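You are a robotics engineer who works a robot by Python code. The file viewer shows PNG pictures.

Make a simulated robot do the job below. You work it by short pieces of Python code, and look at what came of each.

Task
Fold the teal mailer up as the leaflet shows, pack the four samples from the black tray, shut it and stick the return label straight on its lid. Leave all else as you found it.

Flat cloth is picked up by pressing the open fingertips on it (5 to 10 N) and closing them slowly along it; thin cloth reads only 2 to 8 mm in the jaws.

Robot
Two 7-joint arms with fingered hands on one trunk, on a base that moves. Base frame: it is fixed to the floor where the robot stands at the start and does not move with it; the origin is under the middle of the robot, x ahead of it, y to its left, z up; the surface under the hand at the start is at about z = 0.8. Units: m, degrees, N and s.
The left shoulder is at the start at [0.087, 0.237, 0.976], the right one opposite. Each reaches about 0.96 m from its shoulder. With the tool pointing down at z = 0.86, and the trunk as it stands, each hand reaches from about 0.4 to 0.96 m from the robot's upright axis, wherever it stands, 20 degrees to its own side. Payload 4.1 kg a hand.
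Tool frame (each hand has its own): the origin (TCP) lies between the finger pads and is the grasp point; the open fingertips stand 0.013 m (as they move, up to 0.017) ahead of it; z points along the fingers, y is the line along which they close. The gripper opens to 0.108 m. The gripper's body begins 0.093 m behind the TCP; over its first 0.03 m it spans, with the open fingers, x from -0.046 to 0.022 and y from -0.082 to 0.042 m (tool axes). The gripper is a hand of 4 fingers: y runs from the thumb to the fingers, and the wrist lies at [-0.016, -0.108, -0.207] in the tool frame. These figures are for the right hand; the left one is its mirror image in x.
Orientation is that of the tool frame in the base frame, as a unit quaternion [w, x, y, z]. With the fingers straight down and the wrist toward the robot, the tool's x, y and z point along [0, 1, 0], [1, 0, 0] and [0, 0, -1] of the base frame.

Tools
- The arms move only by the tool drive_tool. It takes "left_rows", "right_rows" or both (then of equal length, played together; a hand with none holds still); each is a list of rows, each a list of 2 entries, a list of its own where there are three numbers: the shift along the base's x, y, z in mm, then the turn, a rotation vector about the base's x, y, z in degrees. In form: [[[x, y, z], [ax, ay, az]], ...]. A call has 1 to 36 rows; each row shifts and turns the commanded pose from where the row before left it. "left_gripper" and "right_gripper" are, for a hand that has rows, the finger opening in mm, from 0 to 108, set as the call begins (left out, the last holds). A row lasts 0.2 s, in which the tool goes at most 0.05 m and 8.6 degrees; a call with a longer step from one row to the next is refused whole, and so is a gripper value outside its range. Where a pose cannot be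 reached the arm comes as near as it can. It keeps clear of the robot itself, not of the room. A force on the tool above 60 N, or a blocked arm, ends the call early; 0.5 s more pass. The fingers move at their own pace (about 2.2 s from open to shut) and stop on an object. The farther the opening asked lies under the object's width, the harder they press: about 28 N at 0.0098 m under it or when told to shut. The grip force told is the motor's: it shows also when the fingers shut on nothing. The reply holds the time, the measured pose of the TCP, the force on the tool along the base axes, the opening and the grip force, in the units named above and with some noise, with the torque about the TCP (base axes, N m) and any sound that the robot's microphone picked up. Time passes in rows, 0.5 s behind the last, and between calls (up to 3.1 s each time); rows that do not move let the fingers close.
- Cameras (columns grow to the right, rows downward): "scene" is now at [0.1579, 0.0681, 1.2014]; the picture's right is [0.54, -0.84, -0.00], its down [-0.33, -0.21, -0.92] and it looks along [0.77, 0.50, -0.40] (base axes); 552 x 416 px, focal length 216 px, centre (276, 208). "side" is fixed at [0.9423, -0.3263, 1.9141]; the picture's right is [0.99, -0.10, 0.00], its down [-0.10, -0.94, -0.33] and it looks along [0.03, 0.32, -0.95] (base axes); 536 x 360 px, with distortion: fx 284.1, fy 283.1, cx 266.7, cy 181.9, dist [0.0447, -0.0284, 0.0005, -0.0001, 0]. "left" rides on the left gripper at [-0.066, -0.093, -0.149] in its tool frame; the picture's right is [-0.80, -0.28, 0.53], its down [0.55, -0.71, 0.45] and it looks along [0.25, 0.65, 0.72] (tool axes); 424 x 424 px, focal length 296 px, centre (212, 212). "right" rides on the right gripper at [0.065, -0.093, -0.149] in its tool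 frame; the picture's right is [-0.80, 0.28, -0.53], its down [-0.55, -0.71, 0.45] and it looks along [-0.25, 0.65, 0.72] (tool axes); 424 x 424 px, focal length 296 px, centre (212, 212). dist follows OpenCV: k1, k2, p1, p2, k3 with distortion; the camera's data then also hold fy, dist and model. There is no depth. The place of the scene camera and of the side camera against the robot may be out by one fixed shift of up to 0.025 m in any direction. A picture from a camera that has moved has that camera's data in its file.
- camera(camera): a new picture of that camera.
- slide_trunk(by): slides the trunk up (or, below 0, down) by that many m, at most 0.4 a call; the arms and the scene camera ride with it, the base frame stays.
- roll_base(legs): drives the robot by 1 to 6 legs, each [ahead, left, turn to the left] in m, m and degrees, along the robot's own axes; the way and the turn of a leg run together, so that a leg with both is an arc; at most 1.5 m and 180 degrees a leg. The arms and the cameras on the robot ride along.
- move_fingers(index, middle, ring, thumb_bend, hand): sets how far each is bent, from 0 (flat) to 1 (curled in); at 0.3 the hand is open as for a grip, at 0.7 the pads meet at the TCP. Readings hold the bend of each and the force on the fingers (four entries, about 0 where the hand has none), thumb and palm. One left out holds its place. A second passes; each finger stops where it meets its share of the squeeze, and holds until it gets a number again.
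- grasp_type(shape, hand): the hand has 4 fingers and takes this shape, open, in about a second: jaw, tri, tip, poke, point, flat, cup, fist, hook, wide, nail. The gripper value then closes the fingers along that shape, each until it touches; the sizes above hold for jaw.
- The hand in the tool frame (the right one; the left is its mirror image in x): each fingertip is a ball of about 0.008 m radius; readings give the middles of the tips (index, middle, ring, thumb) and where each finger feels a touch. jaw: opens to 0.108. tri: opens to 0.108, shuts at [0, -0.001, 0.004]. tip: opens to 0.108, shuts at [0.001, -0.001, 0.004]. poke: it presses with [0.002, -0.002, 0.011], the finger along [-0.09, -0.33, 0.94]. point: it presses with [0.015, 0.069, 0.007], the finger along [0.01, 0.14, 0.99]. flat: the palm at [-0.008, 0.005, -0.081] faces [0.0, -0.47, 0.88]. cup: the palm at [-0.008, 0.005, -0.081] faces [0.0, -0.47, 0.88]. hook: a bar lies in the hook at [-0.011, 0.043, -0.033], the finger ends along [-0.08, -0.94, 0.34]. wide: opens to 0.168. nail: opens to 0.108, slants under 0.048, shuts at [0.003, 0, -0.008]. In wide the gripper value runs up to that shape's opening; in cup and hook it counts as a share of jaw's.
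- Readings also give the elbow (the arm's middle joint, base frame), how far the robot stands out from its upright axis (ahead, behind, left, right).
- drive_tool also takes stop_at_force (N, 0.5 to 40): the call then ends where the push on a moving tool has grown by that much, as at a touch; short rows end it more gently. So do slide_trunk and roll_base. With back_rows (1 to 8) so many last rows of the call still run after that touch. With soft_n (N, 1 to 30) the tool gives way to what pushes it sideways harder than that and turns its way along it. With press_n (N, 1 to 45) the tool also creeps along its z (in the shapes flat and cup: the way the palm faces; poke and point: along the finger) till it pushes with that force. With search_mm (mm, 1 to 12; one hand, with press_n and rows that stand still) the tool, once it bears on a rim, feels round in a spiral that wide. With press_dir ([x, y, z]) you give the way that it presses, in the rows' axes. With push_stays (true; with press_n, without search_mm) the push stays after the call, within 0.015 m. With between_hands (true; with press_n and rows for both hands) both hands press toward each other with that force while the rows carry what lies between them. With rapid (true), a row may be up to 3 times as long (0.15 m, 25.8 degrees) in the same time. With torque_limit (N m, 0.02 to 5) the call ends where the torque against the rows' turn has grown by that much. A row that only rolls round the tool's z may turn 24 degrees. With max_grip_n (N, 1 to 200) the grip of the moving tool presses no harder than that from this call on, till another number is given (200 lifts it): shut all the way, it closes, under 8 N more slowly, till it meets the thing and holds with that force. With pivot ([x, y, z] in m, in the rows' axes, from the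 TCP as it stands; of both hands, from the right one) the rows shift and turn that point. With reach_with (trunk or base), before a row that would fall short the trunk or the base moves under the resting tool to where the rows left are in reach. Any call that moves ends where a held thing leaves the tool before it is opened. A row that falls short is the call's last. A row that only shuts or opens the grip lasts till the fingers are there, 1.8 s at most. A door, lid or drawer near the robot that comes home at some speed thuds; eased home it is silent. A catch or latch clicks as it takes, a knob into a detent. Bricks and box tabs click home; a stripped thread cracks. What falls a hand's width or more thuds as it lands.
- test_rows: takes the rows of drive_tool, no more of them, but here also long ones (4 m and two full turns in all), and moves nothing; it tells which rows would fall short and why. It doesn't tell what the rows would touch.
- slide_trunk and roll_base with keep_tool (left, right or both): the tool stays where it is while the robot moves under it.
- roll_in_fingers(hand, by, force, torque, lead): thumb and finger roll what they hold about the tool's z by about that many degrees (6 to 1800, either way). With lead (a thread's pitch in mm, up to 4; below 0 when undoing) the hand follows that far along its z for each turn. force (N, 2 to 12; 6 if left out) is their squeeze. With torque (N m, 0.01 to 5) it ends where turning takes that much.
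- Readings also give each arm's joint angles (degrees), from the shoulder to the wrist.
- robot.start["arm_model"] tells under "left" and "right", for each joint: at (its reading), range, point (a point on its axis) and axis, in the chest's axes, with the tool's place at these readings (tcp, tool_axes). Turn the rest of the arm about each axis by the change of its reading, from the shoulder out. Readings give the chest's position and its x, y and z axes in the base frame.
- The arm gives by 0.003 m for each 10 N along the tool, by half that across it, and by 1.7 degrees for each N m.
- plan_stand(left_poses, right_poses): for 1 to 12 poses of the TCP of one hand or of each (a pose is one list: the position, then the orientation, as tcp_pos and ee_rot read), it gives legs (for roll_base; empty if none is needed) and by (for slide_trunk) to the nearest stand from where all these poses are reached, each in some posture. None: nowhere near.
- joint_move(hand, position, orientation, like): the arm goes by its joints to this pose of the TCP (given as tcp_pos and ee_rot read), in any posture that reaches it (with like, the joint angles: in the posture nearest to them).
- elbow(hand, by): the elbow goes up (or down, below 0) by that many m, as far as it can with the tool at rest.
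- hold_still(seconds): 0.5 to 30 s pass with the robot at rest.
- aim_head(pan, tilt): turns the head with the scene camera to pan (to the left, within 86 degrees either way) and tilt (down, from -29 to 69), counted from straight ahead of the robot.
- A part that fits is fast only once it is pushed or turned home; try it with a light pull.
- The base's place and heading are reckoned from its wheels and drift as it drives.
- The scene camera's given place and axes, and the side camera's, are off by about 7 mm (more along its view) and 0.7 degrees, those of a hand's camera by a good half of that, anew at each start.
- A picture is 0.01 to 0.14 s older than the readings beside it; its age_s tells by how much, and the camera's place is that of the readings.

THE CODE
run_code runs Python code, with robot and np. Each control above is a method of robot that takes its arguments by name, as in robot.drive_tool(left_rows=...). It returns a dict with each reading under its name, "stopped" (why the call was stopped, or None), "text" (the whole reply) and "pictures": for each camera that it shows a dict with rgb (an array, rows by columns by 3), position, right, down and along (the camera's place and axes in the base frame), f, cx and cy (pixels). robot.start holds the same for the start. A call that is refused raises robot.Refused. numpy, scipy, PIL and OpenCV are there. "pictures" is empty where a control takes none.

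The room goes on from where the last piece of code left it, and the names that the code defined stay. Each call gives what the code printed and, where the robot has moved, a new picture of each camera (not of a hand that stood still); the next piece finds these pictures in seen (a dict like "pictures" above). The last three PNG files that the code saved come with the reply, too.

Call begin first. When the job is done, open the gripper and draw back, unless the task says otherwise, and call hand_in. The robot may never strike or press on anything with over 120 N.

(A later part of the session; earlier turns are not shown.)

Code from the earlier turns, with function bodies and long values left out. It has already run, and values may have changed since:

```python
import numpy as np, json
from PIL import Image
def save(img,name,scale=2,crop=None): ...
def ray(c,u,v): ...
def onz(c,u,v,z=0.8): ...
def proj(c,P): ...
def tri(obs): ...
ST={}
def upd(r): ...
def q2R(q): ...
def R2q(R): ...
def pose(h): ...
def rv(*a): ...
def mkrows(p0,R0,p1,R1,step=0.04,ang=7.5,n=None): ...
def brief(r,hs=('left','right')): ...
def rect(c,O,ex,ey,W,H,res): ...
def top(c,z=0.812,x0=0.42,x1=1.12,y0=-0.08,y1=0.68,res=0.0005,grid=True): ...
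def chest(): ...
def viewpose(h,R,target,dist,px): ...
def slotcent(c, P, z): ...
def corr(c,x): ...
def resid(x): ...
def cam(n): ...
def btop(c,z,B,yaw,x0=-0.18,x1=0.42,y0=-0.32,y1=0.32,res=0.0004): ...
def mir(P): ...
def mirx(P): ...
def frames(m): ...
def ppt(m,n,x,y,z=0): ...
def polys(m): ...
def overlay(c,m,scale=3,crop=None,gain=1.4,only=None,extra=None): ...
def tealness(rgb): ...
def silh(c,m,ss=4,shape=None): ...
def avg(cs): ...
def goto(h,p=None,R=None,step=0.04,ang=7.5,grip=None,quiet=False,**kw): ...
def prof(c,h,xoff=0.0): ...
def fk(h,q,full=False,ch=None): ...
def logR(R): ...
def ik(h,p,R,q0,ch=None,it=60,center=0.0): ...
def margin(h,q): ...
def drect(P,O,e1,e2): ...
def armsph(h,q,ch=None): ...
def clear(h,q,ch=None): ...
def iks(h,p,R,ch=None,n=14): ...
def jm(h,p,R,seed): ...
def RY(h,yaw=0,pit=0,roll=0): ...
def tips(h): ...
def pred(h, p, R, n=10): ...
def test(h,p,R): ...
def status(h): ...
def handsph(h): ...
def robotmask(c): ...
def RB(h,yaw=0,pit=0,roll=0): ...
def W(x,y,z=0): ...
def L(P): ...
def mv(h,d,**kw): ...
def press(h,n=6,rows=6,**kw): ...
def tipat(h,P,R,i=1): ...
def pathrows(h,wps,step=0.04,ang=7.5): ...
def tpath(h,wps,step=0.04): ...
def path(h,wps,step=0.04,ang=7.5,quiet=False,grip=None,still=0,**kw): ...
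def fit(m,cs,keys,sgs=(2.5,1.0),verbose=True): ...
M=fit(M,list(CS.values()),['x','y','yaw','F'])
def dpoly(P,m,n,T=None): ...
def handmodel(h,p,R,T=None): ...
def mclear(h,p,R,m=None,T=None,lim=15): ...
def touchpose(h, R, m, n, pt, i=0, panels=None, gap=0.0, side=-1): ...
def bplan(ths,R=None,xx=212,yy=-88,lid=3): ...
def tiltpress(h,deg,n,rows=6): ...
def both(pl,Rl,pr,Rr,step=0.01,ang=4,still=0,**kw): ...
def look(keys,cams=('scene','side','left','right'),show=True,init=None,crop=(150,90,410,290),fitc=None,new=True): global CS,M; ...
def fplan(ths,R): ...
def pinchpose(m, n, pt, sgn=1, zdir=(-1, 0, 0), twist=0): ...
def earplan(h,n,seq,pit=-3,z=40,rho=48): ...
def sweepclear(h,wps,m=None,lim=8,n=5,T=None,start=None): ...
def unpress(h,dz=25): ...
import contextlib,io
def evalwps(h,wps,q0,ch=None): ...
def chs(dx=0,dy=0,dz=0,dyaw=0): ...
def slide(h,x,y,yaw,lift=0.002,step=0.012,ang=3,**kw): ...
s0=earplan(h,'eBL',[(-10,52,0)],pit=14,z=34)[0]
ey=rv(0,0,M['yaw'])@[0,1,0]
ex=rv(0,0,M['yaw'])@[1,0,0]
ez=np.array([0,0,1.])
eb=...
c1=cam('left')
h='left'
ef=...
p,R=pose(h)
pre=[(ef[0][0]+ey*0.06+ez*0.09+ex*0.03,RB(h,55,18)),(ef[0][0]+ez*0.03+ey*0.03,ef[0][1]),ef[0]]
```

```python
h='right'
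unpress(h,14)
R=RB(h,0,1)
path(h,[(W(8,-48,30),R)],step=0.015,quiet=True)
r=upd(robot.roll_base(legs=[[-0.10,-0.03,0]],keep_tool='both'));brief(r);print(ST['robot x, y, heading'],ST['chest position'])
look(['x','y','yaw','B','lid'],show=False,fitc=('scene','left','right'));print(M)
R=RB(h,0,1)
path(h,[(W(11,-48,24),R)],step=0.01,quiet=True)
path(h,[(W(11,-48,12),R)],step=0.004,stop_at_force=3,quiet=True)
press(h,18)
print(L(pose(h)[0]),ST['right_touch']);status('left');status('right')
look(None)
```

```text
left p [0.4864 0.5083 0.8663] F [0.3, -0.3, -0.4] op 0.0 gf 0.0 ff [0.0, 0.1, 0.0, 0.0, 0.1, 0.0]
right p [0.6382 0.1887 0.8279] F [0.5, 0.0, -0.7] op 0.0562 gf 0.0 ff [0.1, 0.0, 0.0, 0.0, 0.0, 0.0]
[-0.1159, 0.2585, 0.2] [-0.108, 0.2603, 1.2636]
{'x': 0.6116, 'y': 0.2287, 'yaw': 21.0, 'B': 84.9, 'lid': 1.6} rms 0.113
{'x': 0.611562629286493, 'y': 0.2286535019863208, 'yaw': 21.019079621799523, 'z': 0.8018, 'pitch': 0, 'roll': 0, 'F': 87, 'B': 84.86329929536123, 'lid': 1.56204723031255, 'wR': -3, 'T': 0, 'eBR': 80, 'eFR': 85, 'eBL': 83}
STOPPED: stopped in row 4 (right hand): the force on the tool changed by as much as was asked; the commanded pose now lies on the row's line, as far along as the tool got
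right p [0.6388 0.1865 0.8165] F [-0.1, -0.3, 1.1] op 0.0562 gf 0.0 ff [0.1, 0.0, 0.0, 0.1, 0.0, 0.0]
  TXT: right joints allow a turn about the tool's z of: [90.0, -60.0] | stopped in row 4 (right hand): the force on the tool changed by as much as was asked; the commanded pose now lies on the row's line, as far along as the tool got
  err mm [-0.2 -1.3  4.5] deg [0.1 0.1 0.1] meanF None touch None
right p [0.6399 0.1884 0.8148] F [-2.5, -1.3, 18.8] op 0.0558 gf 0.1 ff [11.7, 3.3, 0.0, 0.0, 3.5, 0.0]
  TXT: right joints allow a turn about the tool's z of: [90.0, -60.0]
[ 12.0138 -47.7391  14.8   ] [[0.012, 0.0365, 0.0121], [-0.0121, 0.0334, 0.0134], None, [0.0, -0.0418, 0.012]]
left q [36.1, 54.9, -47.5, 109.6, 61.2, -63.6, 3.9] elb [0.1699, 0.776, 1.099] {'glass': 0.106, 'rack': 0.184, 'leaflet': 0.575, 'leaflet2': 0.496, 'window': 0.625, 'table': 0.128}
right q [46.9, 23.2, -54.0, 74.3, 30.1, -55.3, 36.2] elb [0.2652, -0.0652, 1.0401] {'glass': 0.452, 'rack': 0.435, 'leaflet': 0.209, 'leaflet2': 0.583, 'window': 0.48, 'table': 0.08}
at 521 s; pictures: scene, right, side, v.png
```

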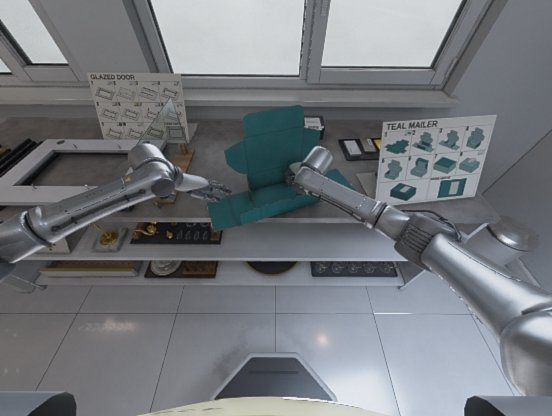

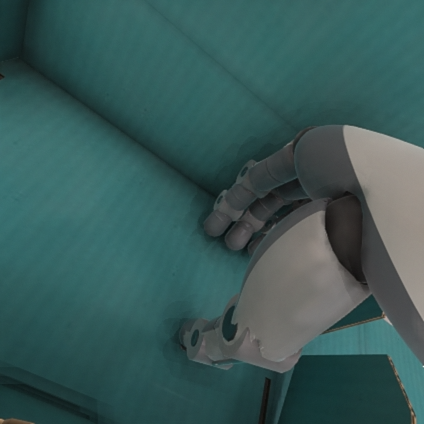

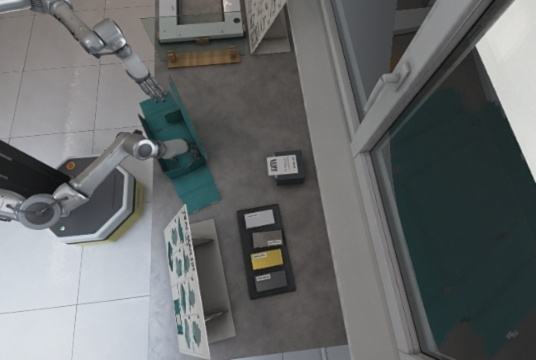

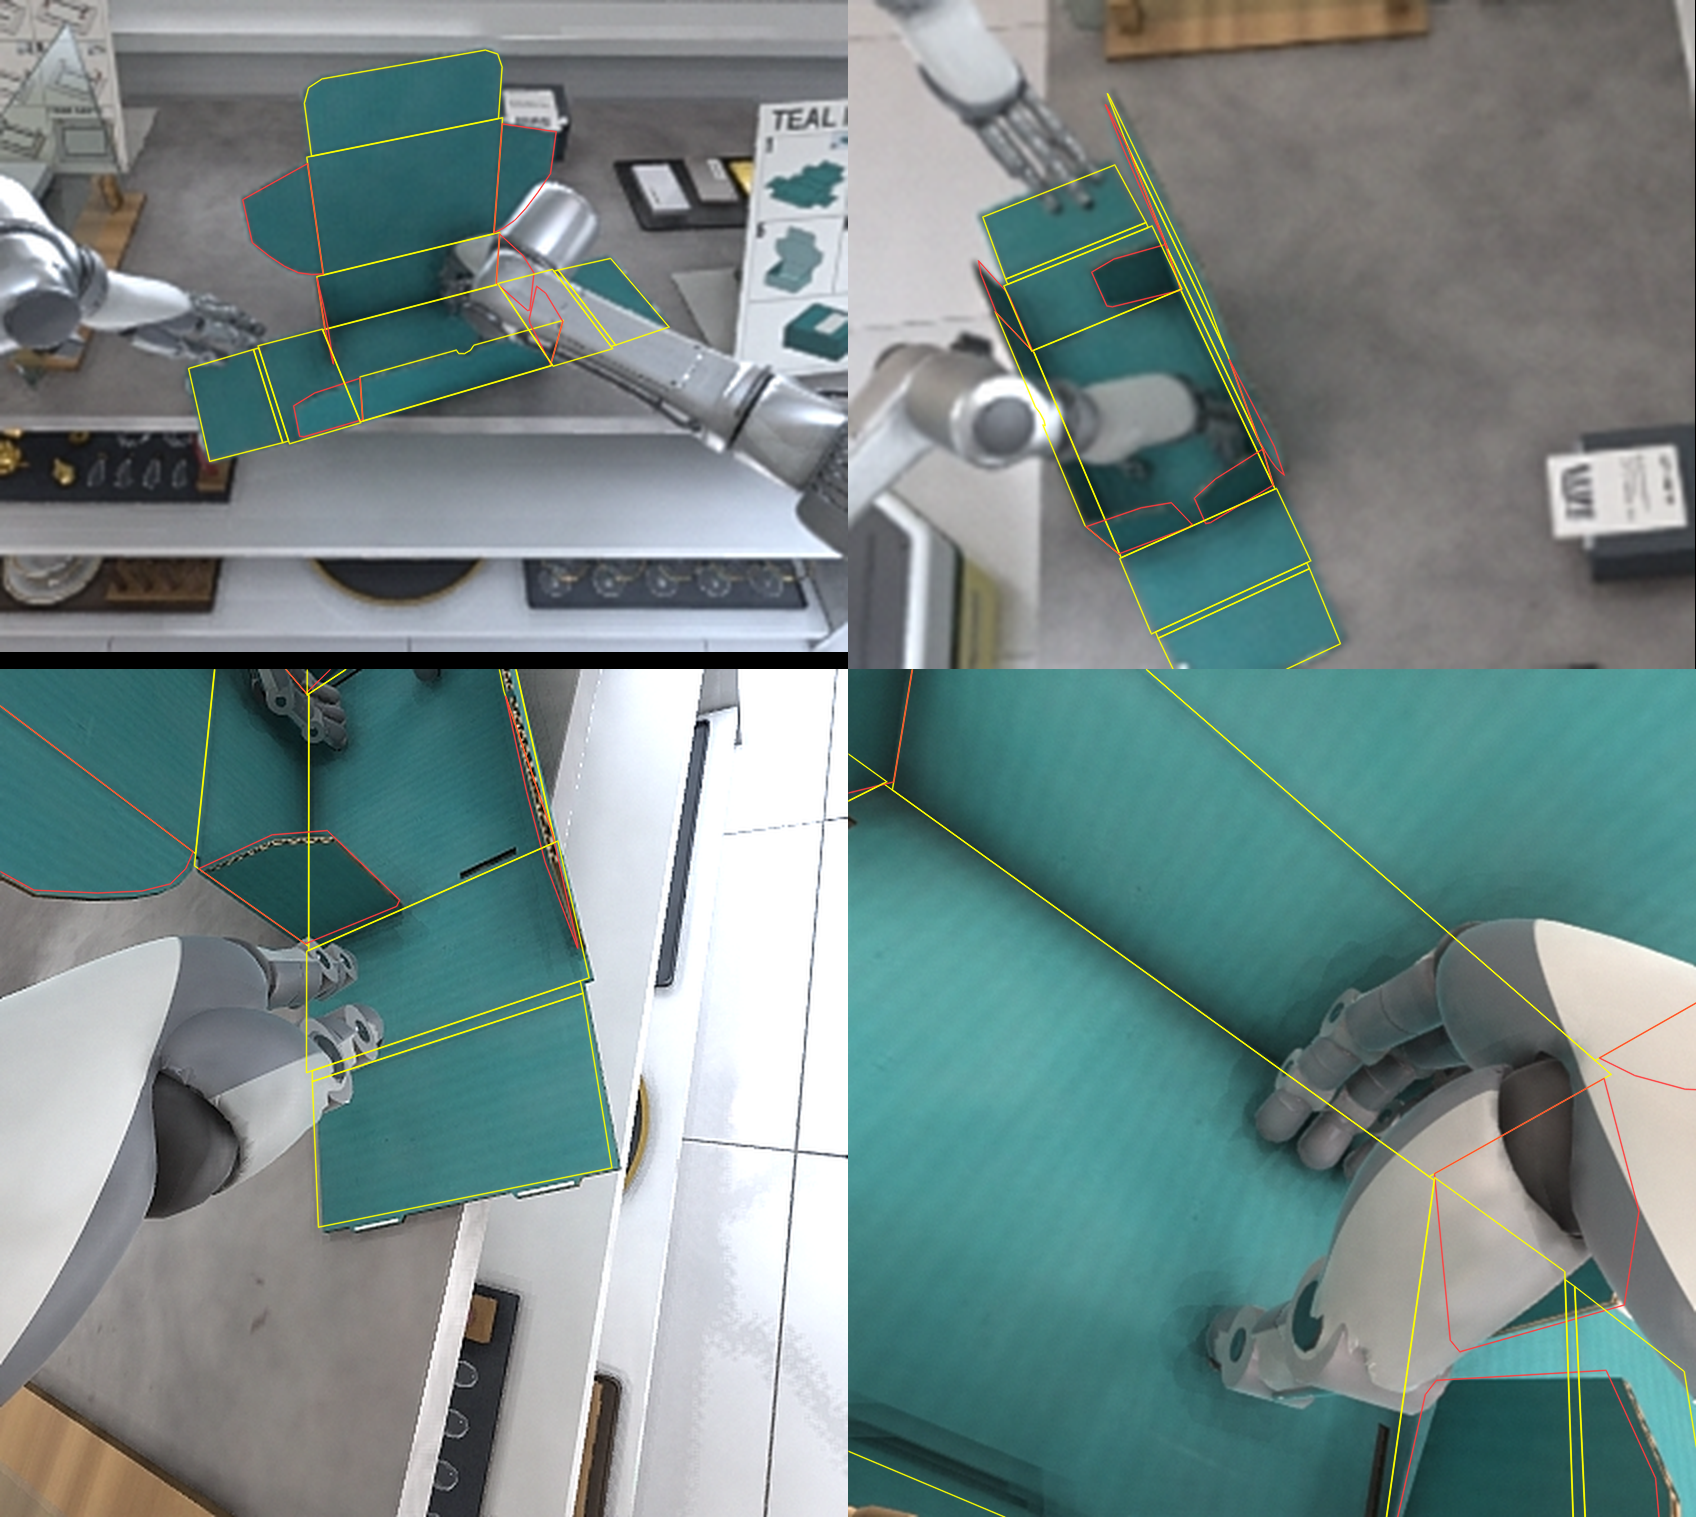

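```python
h='left'
M.update(yaw=21.4,y=0.2295)
ey=rv(0,0,M['yaw'])@[0,1,0];ex=rv(0,0,M['yaw'])@[1,0,0]
ef=earplan(h,'eFL',[(-12,40,1),(10,42,1),(30,48,1),(50,56,1),(70,66,1),(90,77,1),(108,85,1),(123,90,1)],pit=18,z=17,rho=50)
pre=[(ef[0][0]+ey*0.08+ez*0.05+ex*0.03,RB(h,55,18)),(ef[0][0]+ez*0.02+ey*0.03,ef[0][1]),ef[0]]
sweepclear(h,pre,lim=15)
if tpath(h,pre+ef):
    path(h,pre,step=0.025,quiet=True);status(h)
    r=path(h,ef[1:],step=0.006,ang=2,stop_at_force=6,still=2)
    M['eFL']=123
    c1=cam('left');Image.fromarray(overlay(c1,M,2)).save('a.png')
    if not r['stopped']:
        p,R=pose(h)
        path(h,[(p+ey*0.06,R),(p+ey*0.09+ez*0.03,RB(h,75,15))],step=0.015,quiet=True)
        M['eFL']=85
    look(None)
```

```text
-12 [-112.  161.   17.] {'eFL': ('Rt', 0)}
10 [-85. 170.  18.] {'eFL': ('Rt', 0), 'sL': ('Mt', 9)}
30 [-61. 166.  20.] {'eFL': ('Rt', 0), 'sL': ('Mt', 8)}
50 [-45. 157.  20.] {'eFL': ('Mt', 0), 'sL': ('Mt', 9)}
70 [-34. 144.  21.] {'eFL': ('Mt', 0), 'sL': ('Mt', 10)}
90 [-27. 127.  21.] {'base': ('Mt', 11), 'eFL': ('Mt', 0), 'eBL': ('Rt', 9), 'sL': ('Mt', 10)}
108 [-27. 111.  21.] {'base': ('Mt', 10), 'eFL': ('Mt', 0), 'eBL': ('Rd', 3)}
123 [-29. 100.  21.] {'base': ('Mt', 10), 'eFL': ('It', 0), 'eBL': ('Rd', 8)}
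sweep [{'eFL': ('It', 13)}, {}, {'eFL': ('Rt', 14)}]
left pred q [ 49.  42. -60.  98.  66. -69. -10.] err 0.0 margin 9 {'glass': 0.133, 'table': 0.089}
    every row is in reach
left q [28.4, 37.0, -59.4, 127.7, 27.8, -93.0, 57.8] elb [0.1557, 0.6914, 0.9946] {'glass': 0.296, 'rack': 0.324, 'leaflet': 0.489, 'leaflet2': 0.659, 'window': 0.759, 'table': 0.143}
left p [0.4957 0.4178 0.838 ] F [-0.7, 2.6, -0.3] op 0.1038 gf 0.2 ff [2.2, 0.0, 0.0, 0.0, 0.0, 0.0]
  TXT: left joints allow a turn about the tool's z of: [150.0, -140.0]
  err mm [-0.   2.5  1. ] deg [-0.2 -0.2  0.2] meanF [-0.32, 2.14, 0.01] touch [[-0.0171, 0.1122, -0.0283], None, None, None]
at 535 s; pictures: scene, left, side, a.png, v.png
```

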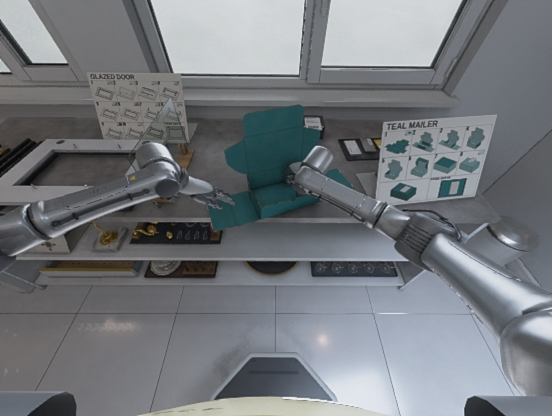

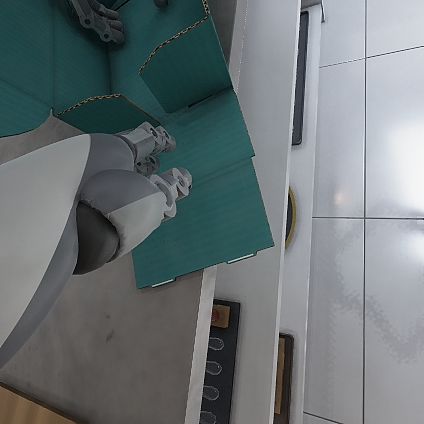

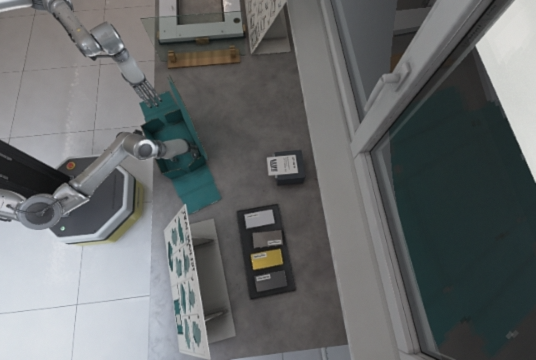

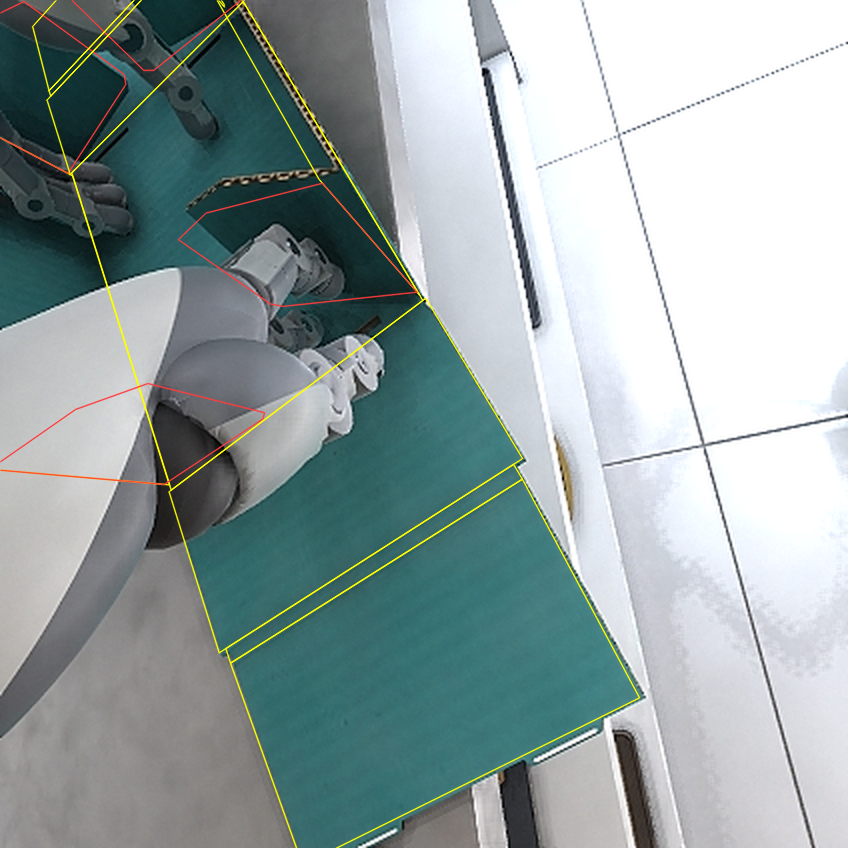

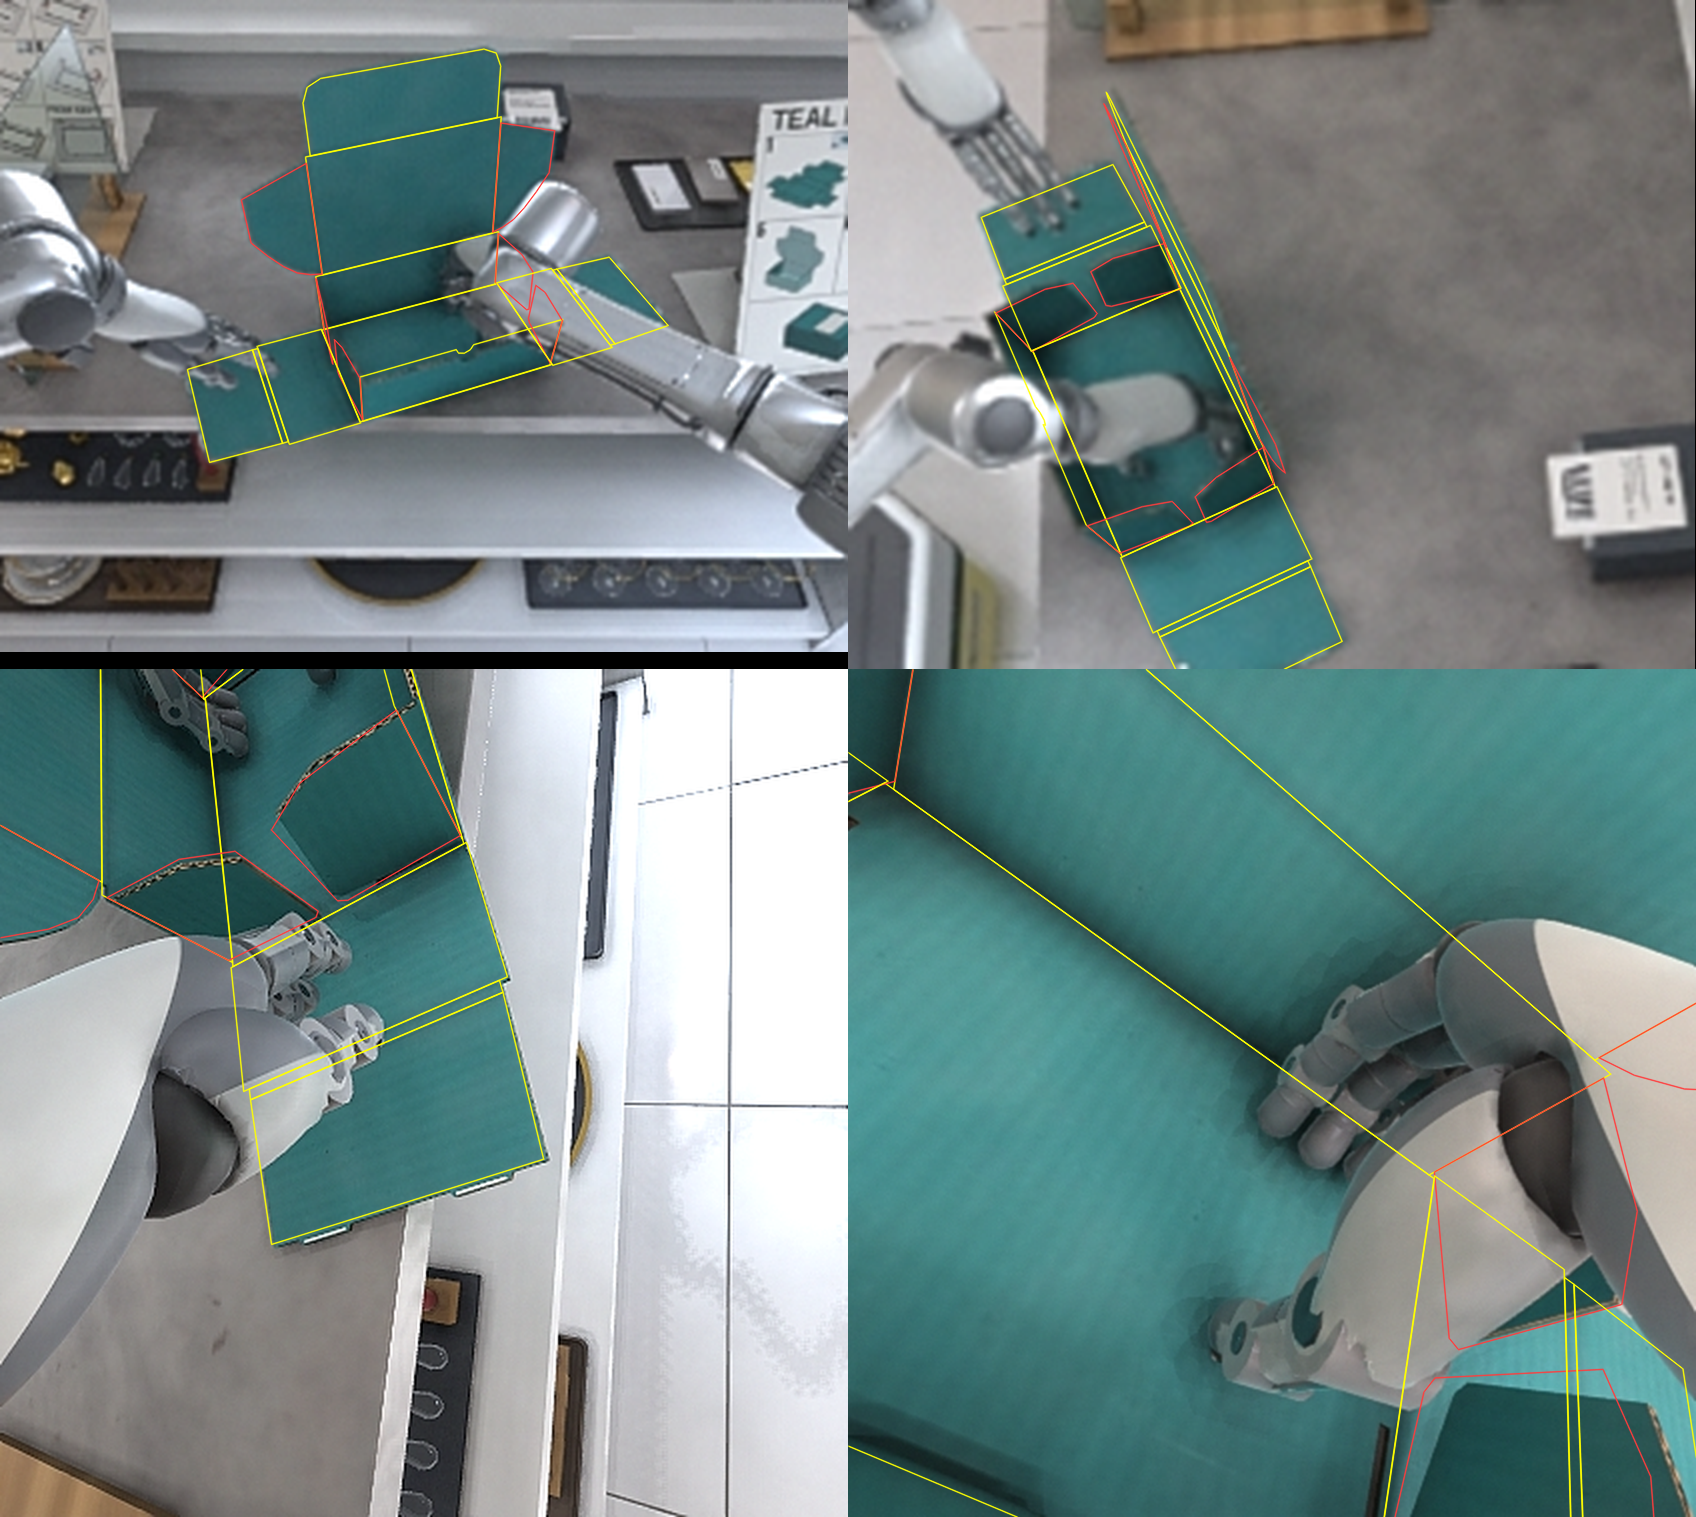

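```python
h='left'
M['F']=83
def sideplan(h,seq,quiet=False,T=None):
    S='L' if h=='left' else 'R';sy=1 if h=='left' else -1;out=[]
    for a,b,x,rho,yw,pit in seq:
        R=RB(h,yw,pit);m=dict(M,**{'s'+S:a,'t'+S:b/2,'i'+S:b/2})
        p=touchpose(h,R,m,'i'+S,(x,sy*(208.5+rho)),1,['i'+S]);out.append((p,R))
        if not quiet:print(a,b,L(p+R@np.array(ST[h+'_fingertips'][1])).round(),p.round(3),mclear(h,p,R,m,lim=12))
    return out
sp=sideplan(h,[(-4,0,-48,58,60,-22),(6,0,-45,58,62,-22),(20,0,-35,56,68,-20),(35,0,-25,55,75,-18),(50,0,-15,55,82,-15),(65,0,-10,55,86,-15),(80,0,-10,55,90,-15),(90,5,-10,55,90,-15),(90,30,-10,55,90,-15),(90,55,-10,55,90,-10),(90,80,-10,55,90,0),(90,100,-10,55,90,10)])
print(evalwps(h,sp,ST['left_joint angles']))
for w in sp:print(evalwps(h,[w],ST['left_joint angles']))
```

```text
-4 0 [-48. 264. -34.] [0.387 0.511 0.71 ] {'iL': ('Id', 0)}
6 0 [-45. 269. -13.] [0.39  0.519 0.73 ] {'iL': ('Id', 0)}
20 0 [-35. 266.  24.] [0.406 0.529 0.771] {'iL': ('Id', 0)}
35 0 [-25. 248.  69.] [0.429 0.527 0.819] {'iL': ('Id', 0)}
50 0 [-15. 220. 105.] [0.457 0.514 0.861] {'iL': ('Id', 0)}
65 0 [-10. 190. 127.] [0.479 0.492 0.883] {'iL': ('Mt', 0)}
80 0 [-10. 155. 141.] [0.498 0.463 0.897] {'iL': ('Mt', 0)}
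90 5 [-10. 125. 145.] [0.509 0.435 0.902] {'iL': ('Mt', 0)}
90 30 [-10. 100. 142.] [0.518 0.411 0.898] {'iL': ('Mt', 0)}
90 55 [-10.  78. 128.] [0.525 0.394 0.894] {'iL': ('Mt', 0)}
90 80 [-10.  64. 107.] [0.528 0.385 0.892] {'iL': ('Mt', 0)}
90 100 [-10.  60.  87.] [0.529 0.382 0.892] {'iL': ('Mt', 0)}
(array([ 104.,   35., -146.,   94.,   41.,   13.,   63.]), np.float64(0.0243), 1, {'glass': 0.063, 'table': 0.089})
(array([ -1.,  47., -42., 103.,  30., -12.,   6.]), np.float64(0.0), 41, {'table': 0.094})
(array([  1.,  52., -43., 106.,  36., -12.,   3.]), np.float64(0.0), 38, {'table': 0.093})
(array([  8.,  60., -46., 111.,  54., -15.,  -8.]), np.float64(0.0), 33, {'table': 0.089})
(array([ 16.,  64., -45., 113.,  75., -23., -22.]), np.float64(0.0), 31, {'glass': 0.14, 'table': 0.104})
(array([ 24.,  63., -41., 111.,  85., -36., -30.]), np.float64(0.0), 33, {'glass': 0.099, 'table': 0.129})
(array([ 29.,  60., -40., 109.,  89., -42., -33.]), np.float64(0.0), 35, {'glass': 0.074, 'table': 0.146})
(array([ 33.,  56., -41., 105.,  91., -46., -35.]), np.float64(0.0), 39, {'glass': 0.063})
(array([ 36.,  53., -42., 105.,  87., -46., -31.]), np.float64(0.0), 39, {'glass': 0.076})
(array([ 37.,  50., -44., 103.,  84., -46., -29.]), np.float64(0.0), 41, {'glass': 0.09})
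(array([ 41.,  48., -47., 102.,  79., -50., -23.]), np.float64(0.0), 42, {'glass': 0.108})
(array([ 47.,  45., -52., 100.,  73., -58., -16.]), np.float64(0.0), 44, {'glass': 0.13})
(array([ 53.,  42., -58.,  97.,  72., -65., -11.]), np.float64(0.0), 47, {'glass': 0.147, 'table': 0.148})
at 535 s; pictures: none, as the robot has not moved
```

```python
h='left'
R=RB(h,35,12)
f0=touchpose(h,R,dict(M,F=80),'F',(-76.5-55,80),1,['F','eFL'],gap=0.01);f1=touchpose(h,R,dict(M,F=89.5),'F',(-76.5-55,80),1,['F'])
p,R0=pose(h)
pre=[(p+ez*0.05-ex*0.06,RB(h,60,12)),(f0+ez*0.06+ey*0.06-ex*0.005,R),(f0,R)]
print([L(w[0]).round() for w in pre],L(f1).round());sweepclear(h,pre,lim=15)
for w in pre+[(f1,R)]:
    S,N=handmodel(h,*w);S2,N2=handmodel('right',*pose('right'));d=np.linalg.norm(S[:,None,:3]-S2[None,:,:3],axis=2)-S[:,None,3]-S2[None,:,3];print('hand gap',d.min().round(3))
ok=tpath(h,pre+[(f1,R)])
```

```text
[array([-100.,  307.,  117.]), array([-223.,  196.,  118.]), array([-218.,  136.,   58.])] [-198.  136.   65.]
sweep [{}, {}, {'F': ('Rt', 13), 'eFL': ('Rt', 13)}]
hand gap 0.164
hand gap 0.094
hand gap 0.071
hand gap 0.056
left pred q [ 39.  29. -65. 122.  25. -95.  69.] err 0.0 margin 7 {'table': 0.146}
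    every row is in reach
at 535 s; pictures: scene, side
```

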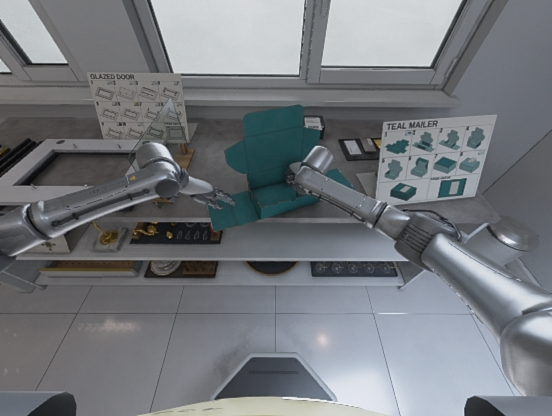

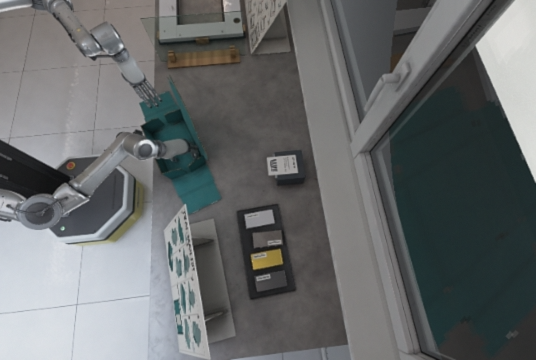

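```python
h='left'
path(h,pre,step=0.025,quiet=True)
path(h,[(f1,R)],step=0.004,stop_at_force=3,still=1)
M['F']=88
path(h,[(f0,R)],step=0.015,quiet=True)
sp=sideplan(h,[(-3,0,-50,58,55,-14),(6,0,-47,58,56,-14),(20,0,-36,56,62,-14),(35,0,-25,55,72,-13),(50,0,-15,55,80,-12),(65,0,-10,55,86,-12),(80,0,-10,55,90,-12),(90,5,-10,55,90,-12),(90,30,-10,55,90,-12),(90,55,-10,55,90,-8),(90,80,-10,55,90,0),(90,100,-10,55,90,10)])
R0=sp[0][1];back=-R0[:,1].copy();back[2]=0;back/=np.linalg.norm(back)
pre=[(f0+ey*0.12-ex*0.0+ez*0.0,RB(h,45,0)),(sp[0][0]+back*0.055-ex*0.03+ez*0.04,R0),(sp[0][0]+back*0.05-ex*0.025-ez*0.008,R0),(sp[0][0]-ez*0.004,R0)]
print([w[0].round(3) for w in pre]);sweepclear(h,pre,lim=15)
if tpath(h,pre+sp):
    path(h,pre[:3],step=0.025,quiet=True);status(h)
look(None)
```

```text
left p [0.3774 0.2843 0.8647] F [-0.3, 0.0, 0.6] op 0.1038 gf 0.1 ff [0.1, 0.0, 0.0, 0.0, 0.1, 0.1]
  TXT: left joints allow a turn about the tool's z of: [180.0, -30.0]
  err mm [-0.7  0.4  0. ] deg [ 0.  -0.1  0.1] meanF None touch None
-3 0 [-50. 265. -37.] [0.375 0.507 0.721] {'iL': ('Md', 0)}
6 0 [-47. 269. -14.] [0.378 0.513 0.744] {'iL': ('Id', 0)}
20 0 [-36. 269.  16.] [0.394 0.527 0.774] {'iL': ('Id', 0)}
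35 0 [-25. 251.  65.] [0.422 0.529 0.825] {'iL': ('Id', 0)}
50 0 [-15. 222. 104.] [0.452 0.515 0.865] {'iL': ('Id', 0)}
65 0 [-10. 190. 127.] [0.478 0.494 0.889] {'iL': ('Mt', 0)}
80 0 [-10. 155. 141.] [0.497 0.465 0.903] {'iL': ('Mt', 0)}
90 5 [-10. 125. 145.] [0.508 0.437 0.907] {'iL': ('Mt', 0)}
90 30 [-10. 100. 142.] [0.517 0.413 0.904] {'iL': ('Mt', 0)}
90 55 [-10.  78. 128.] [0.524 0.396 0.898] {'iL': ('Mt', 0)}
90 80 [-10.  64. 107.] [0.528 0.385 0.892] {'iL': ('Mt', 0)}
90 100 [-10.  60.  87.] [0.529 0.382 0.892] {'iL': ('Mt', 0)}
[array([0.316, 0.388, 0.858]), array([0.302, 0.526, 0.761]), array([0.311, 0.525, 0.713]), array([0.375, 0.507, 0.717])]
sweep [{}, {}, {}, {'iL': ('Id', 6)}]
left pred q [ 100.   38. -143.   89.   15.   14.   84.] err 0.0002 margin 4 {'glass': 0.068, 'table': 0.097}
    every row is in reach
left q [-4.3, 57.5, -51.6, 107.7, -17.4, -14.5, 58.3] elb [-0.0527, 0.8076, 1.0386] {'glass': 0.245, 'rack': 0.247, 'leaflet': 0.669, 'leaflet2': 0.646, 'window': 0.827, 'table': 0.163}
at 544 s; pictures: scene, left, side, v.png
```

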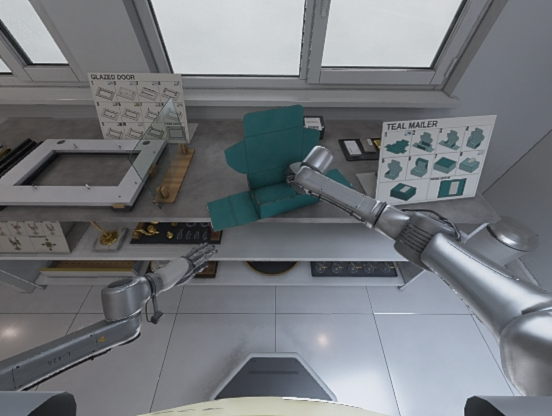

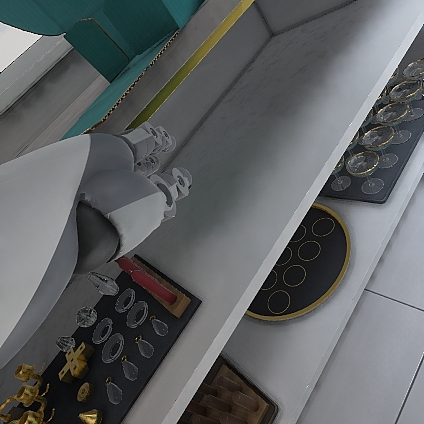

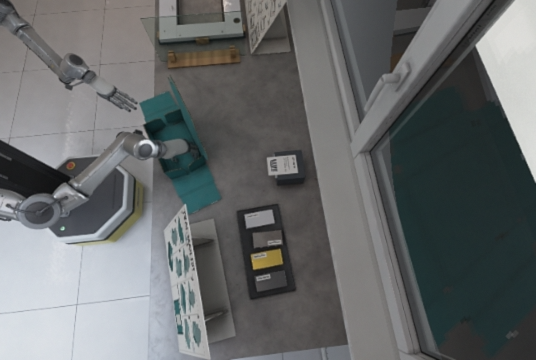

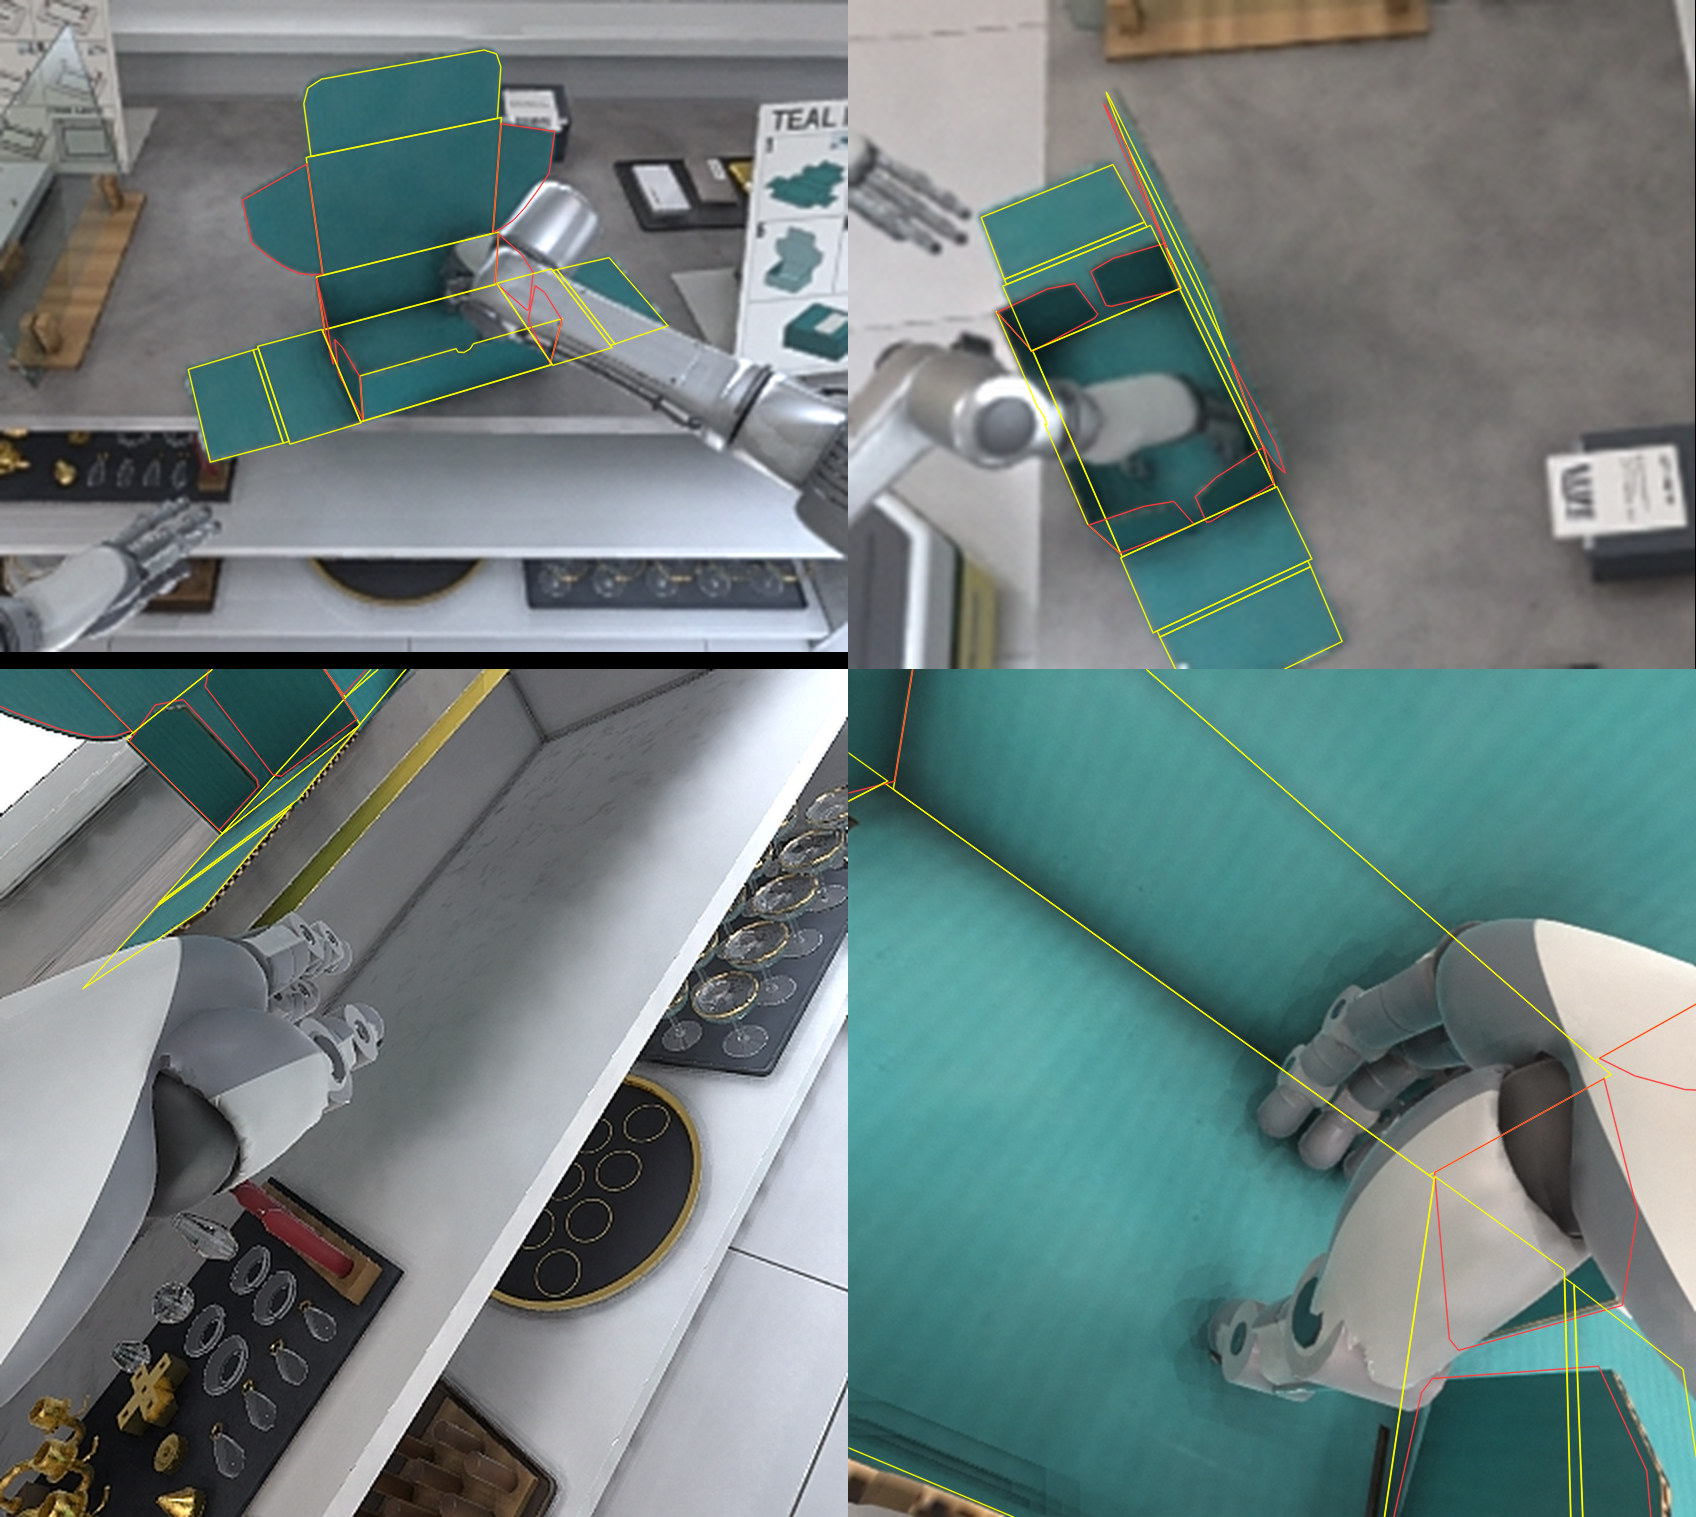

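```python
h='left'
r=upd(robot.elbow(hand=h,by=-0.07));status(h)
if tpath(h,pre[3:]+sp):
    path(h,pre[3:],step=0.01,stop_at_force=4,quiet=True);status(h)
    r=path(h,sp[1:4],step=0.008,ang=2,stop_at_force=6);status(h)
    look(['sL'],init={'sL':35},fitc=('scene','side'))
```

```text
left q [-15.9, 40.7, -28.0, 116.0, 28.3, -30.0, -2.3] elb [-0.1214, 0.7341, 0.9723] {'glass': 0.246, 'rack': 0.248, 'leaflet': 0.669, 'leaflet2': 0.647, 'window': 0.828, 'table': 0.164}
left pred q [ 53.  42. -58.  97.  72. -65. -11.] err 0.0001 margin 28 {'glass': 0.068, 'table': 0.097}
    every row is in reach
left q [-6.9, 37.3, -29.3, 110.7, 28.5, -33.7, -0.6] elb [-0.0612, 0.7172, 0.9508] {'glass': 0.208, 'rack': 0.2, 'leaflet': 0.63, 'leaflet2': 0.591, 'window': 0.764, 'table': 0.101}
left p [0.4228 0.5273 0.8232] F [-0.5, 0.5, -1.0] op 0.1038 gf 0.0 ff [1.0, 0.1, 0.1, 0.1, 0.0, 0.1]
  TXT: left joints allow a turn about the tool's z of: [250.0, -140.0]
  err mm [ 1.1 -1.4 -1.4] deg [ 0.2 -0.   0.3] meanF None touch [[-0.0177, 0.1086, -0.0324], None, None, None]
left q [10.2, 58.6, -35.0, 116.4, 61.2, -35.9, -12.1] elb [0.0383, 0.8122, 1.0586] {'glass': 0.151, 'rack': 0.172, 'leaflet': 0.642, 'leaflet2': 0.547, 'window': 0.711, 'table': 0.112}
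{'sL': 31.9} rms 0.213
at 555 s; pictures: scene, left, side, v.png
```

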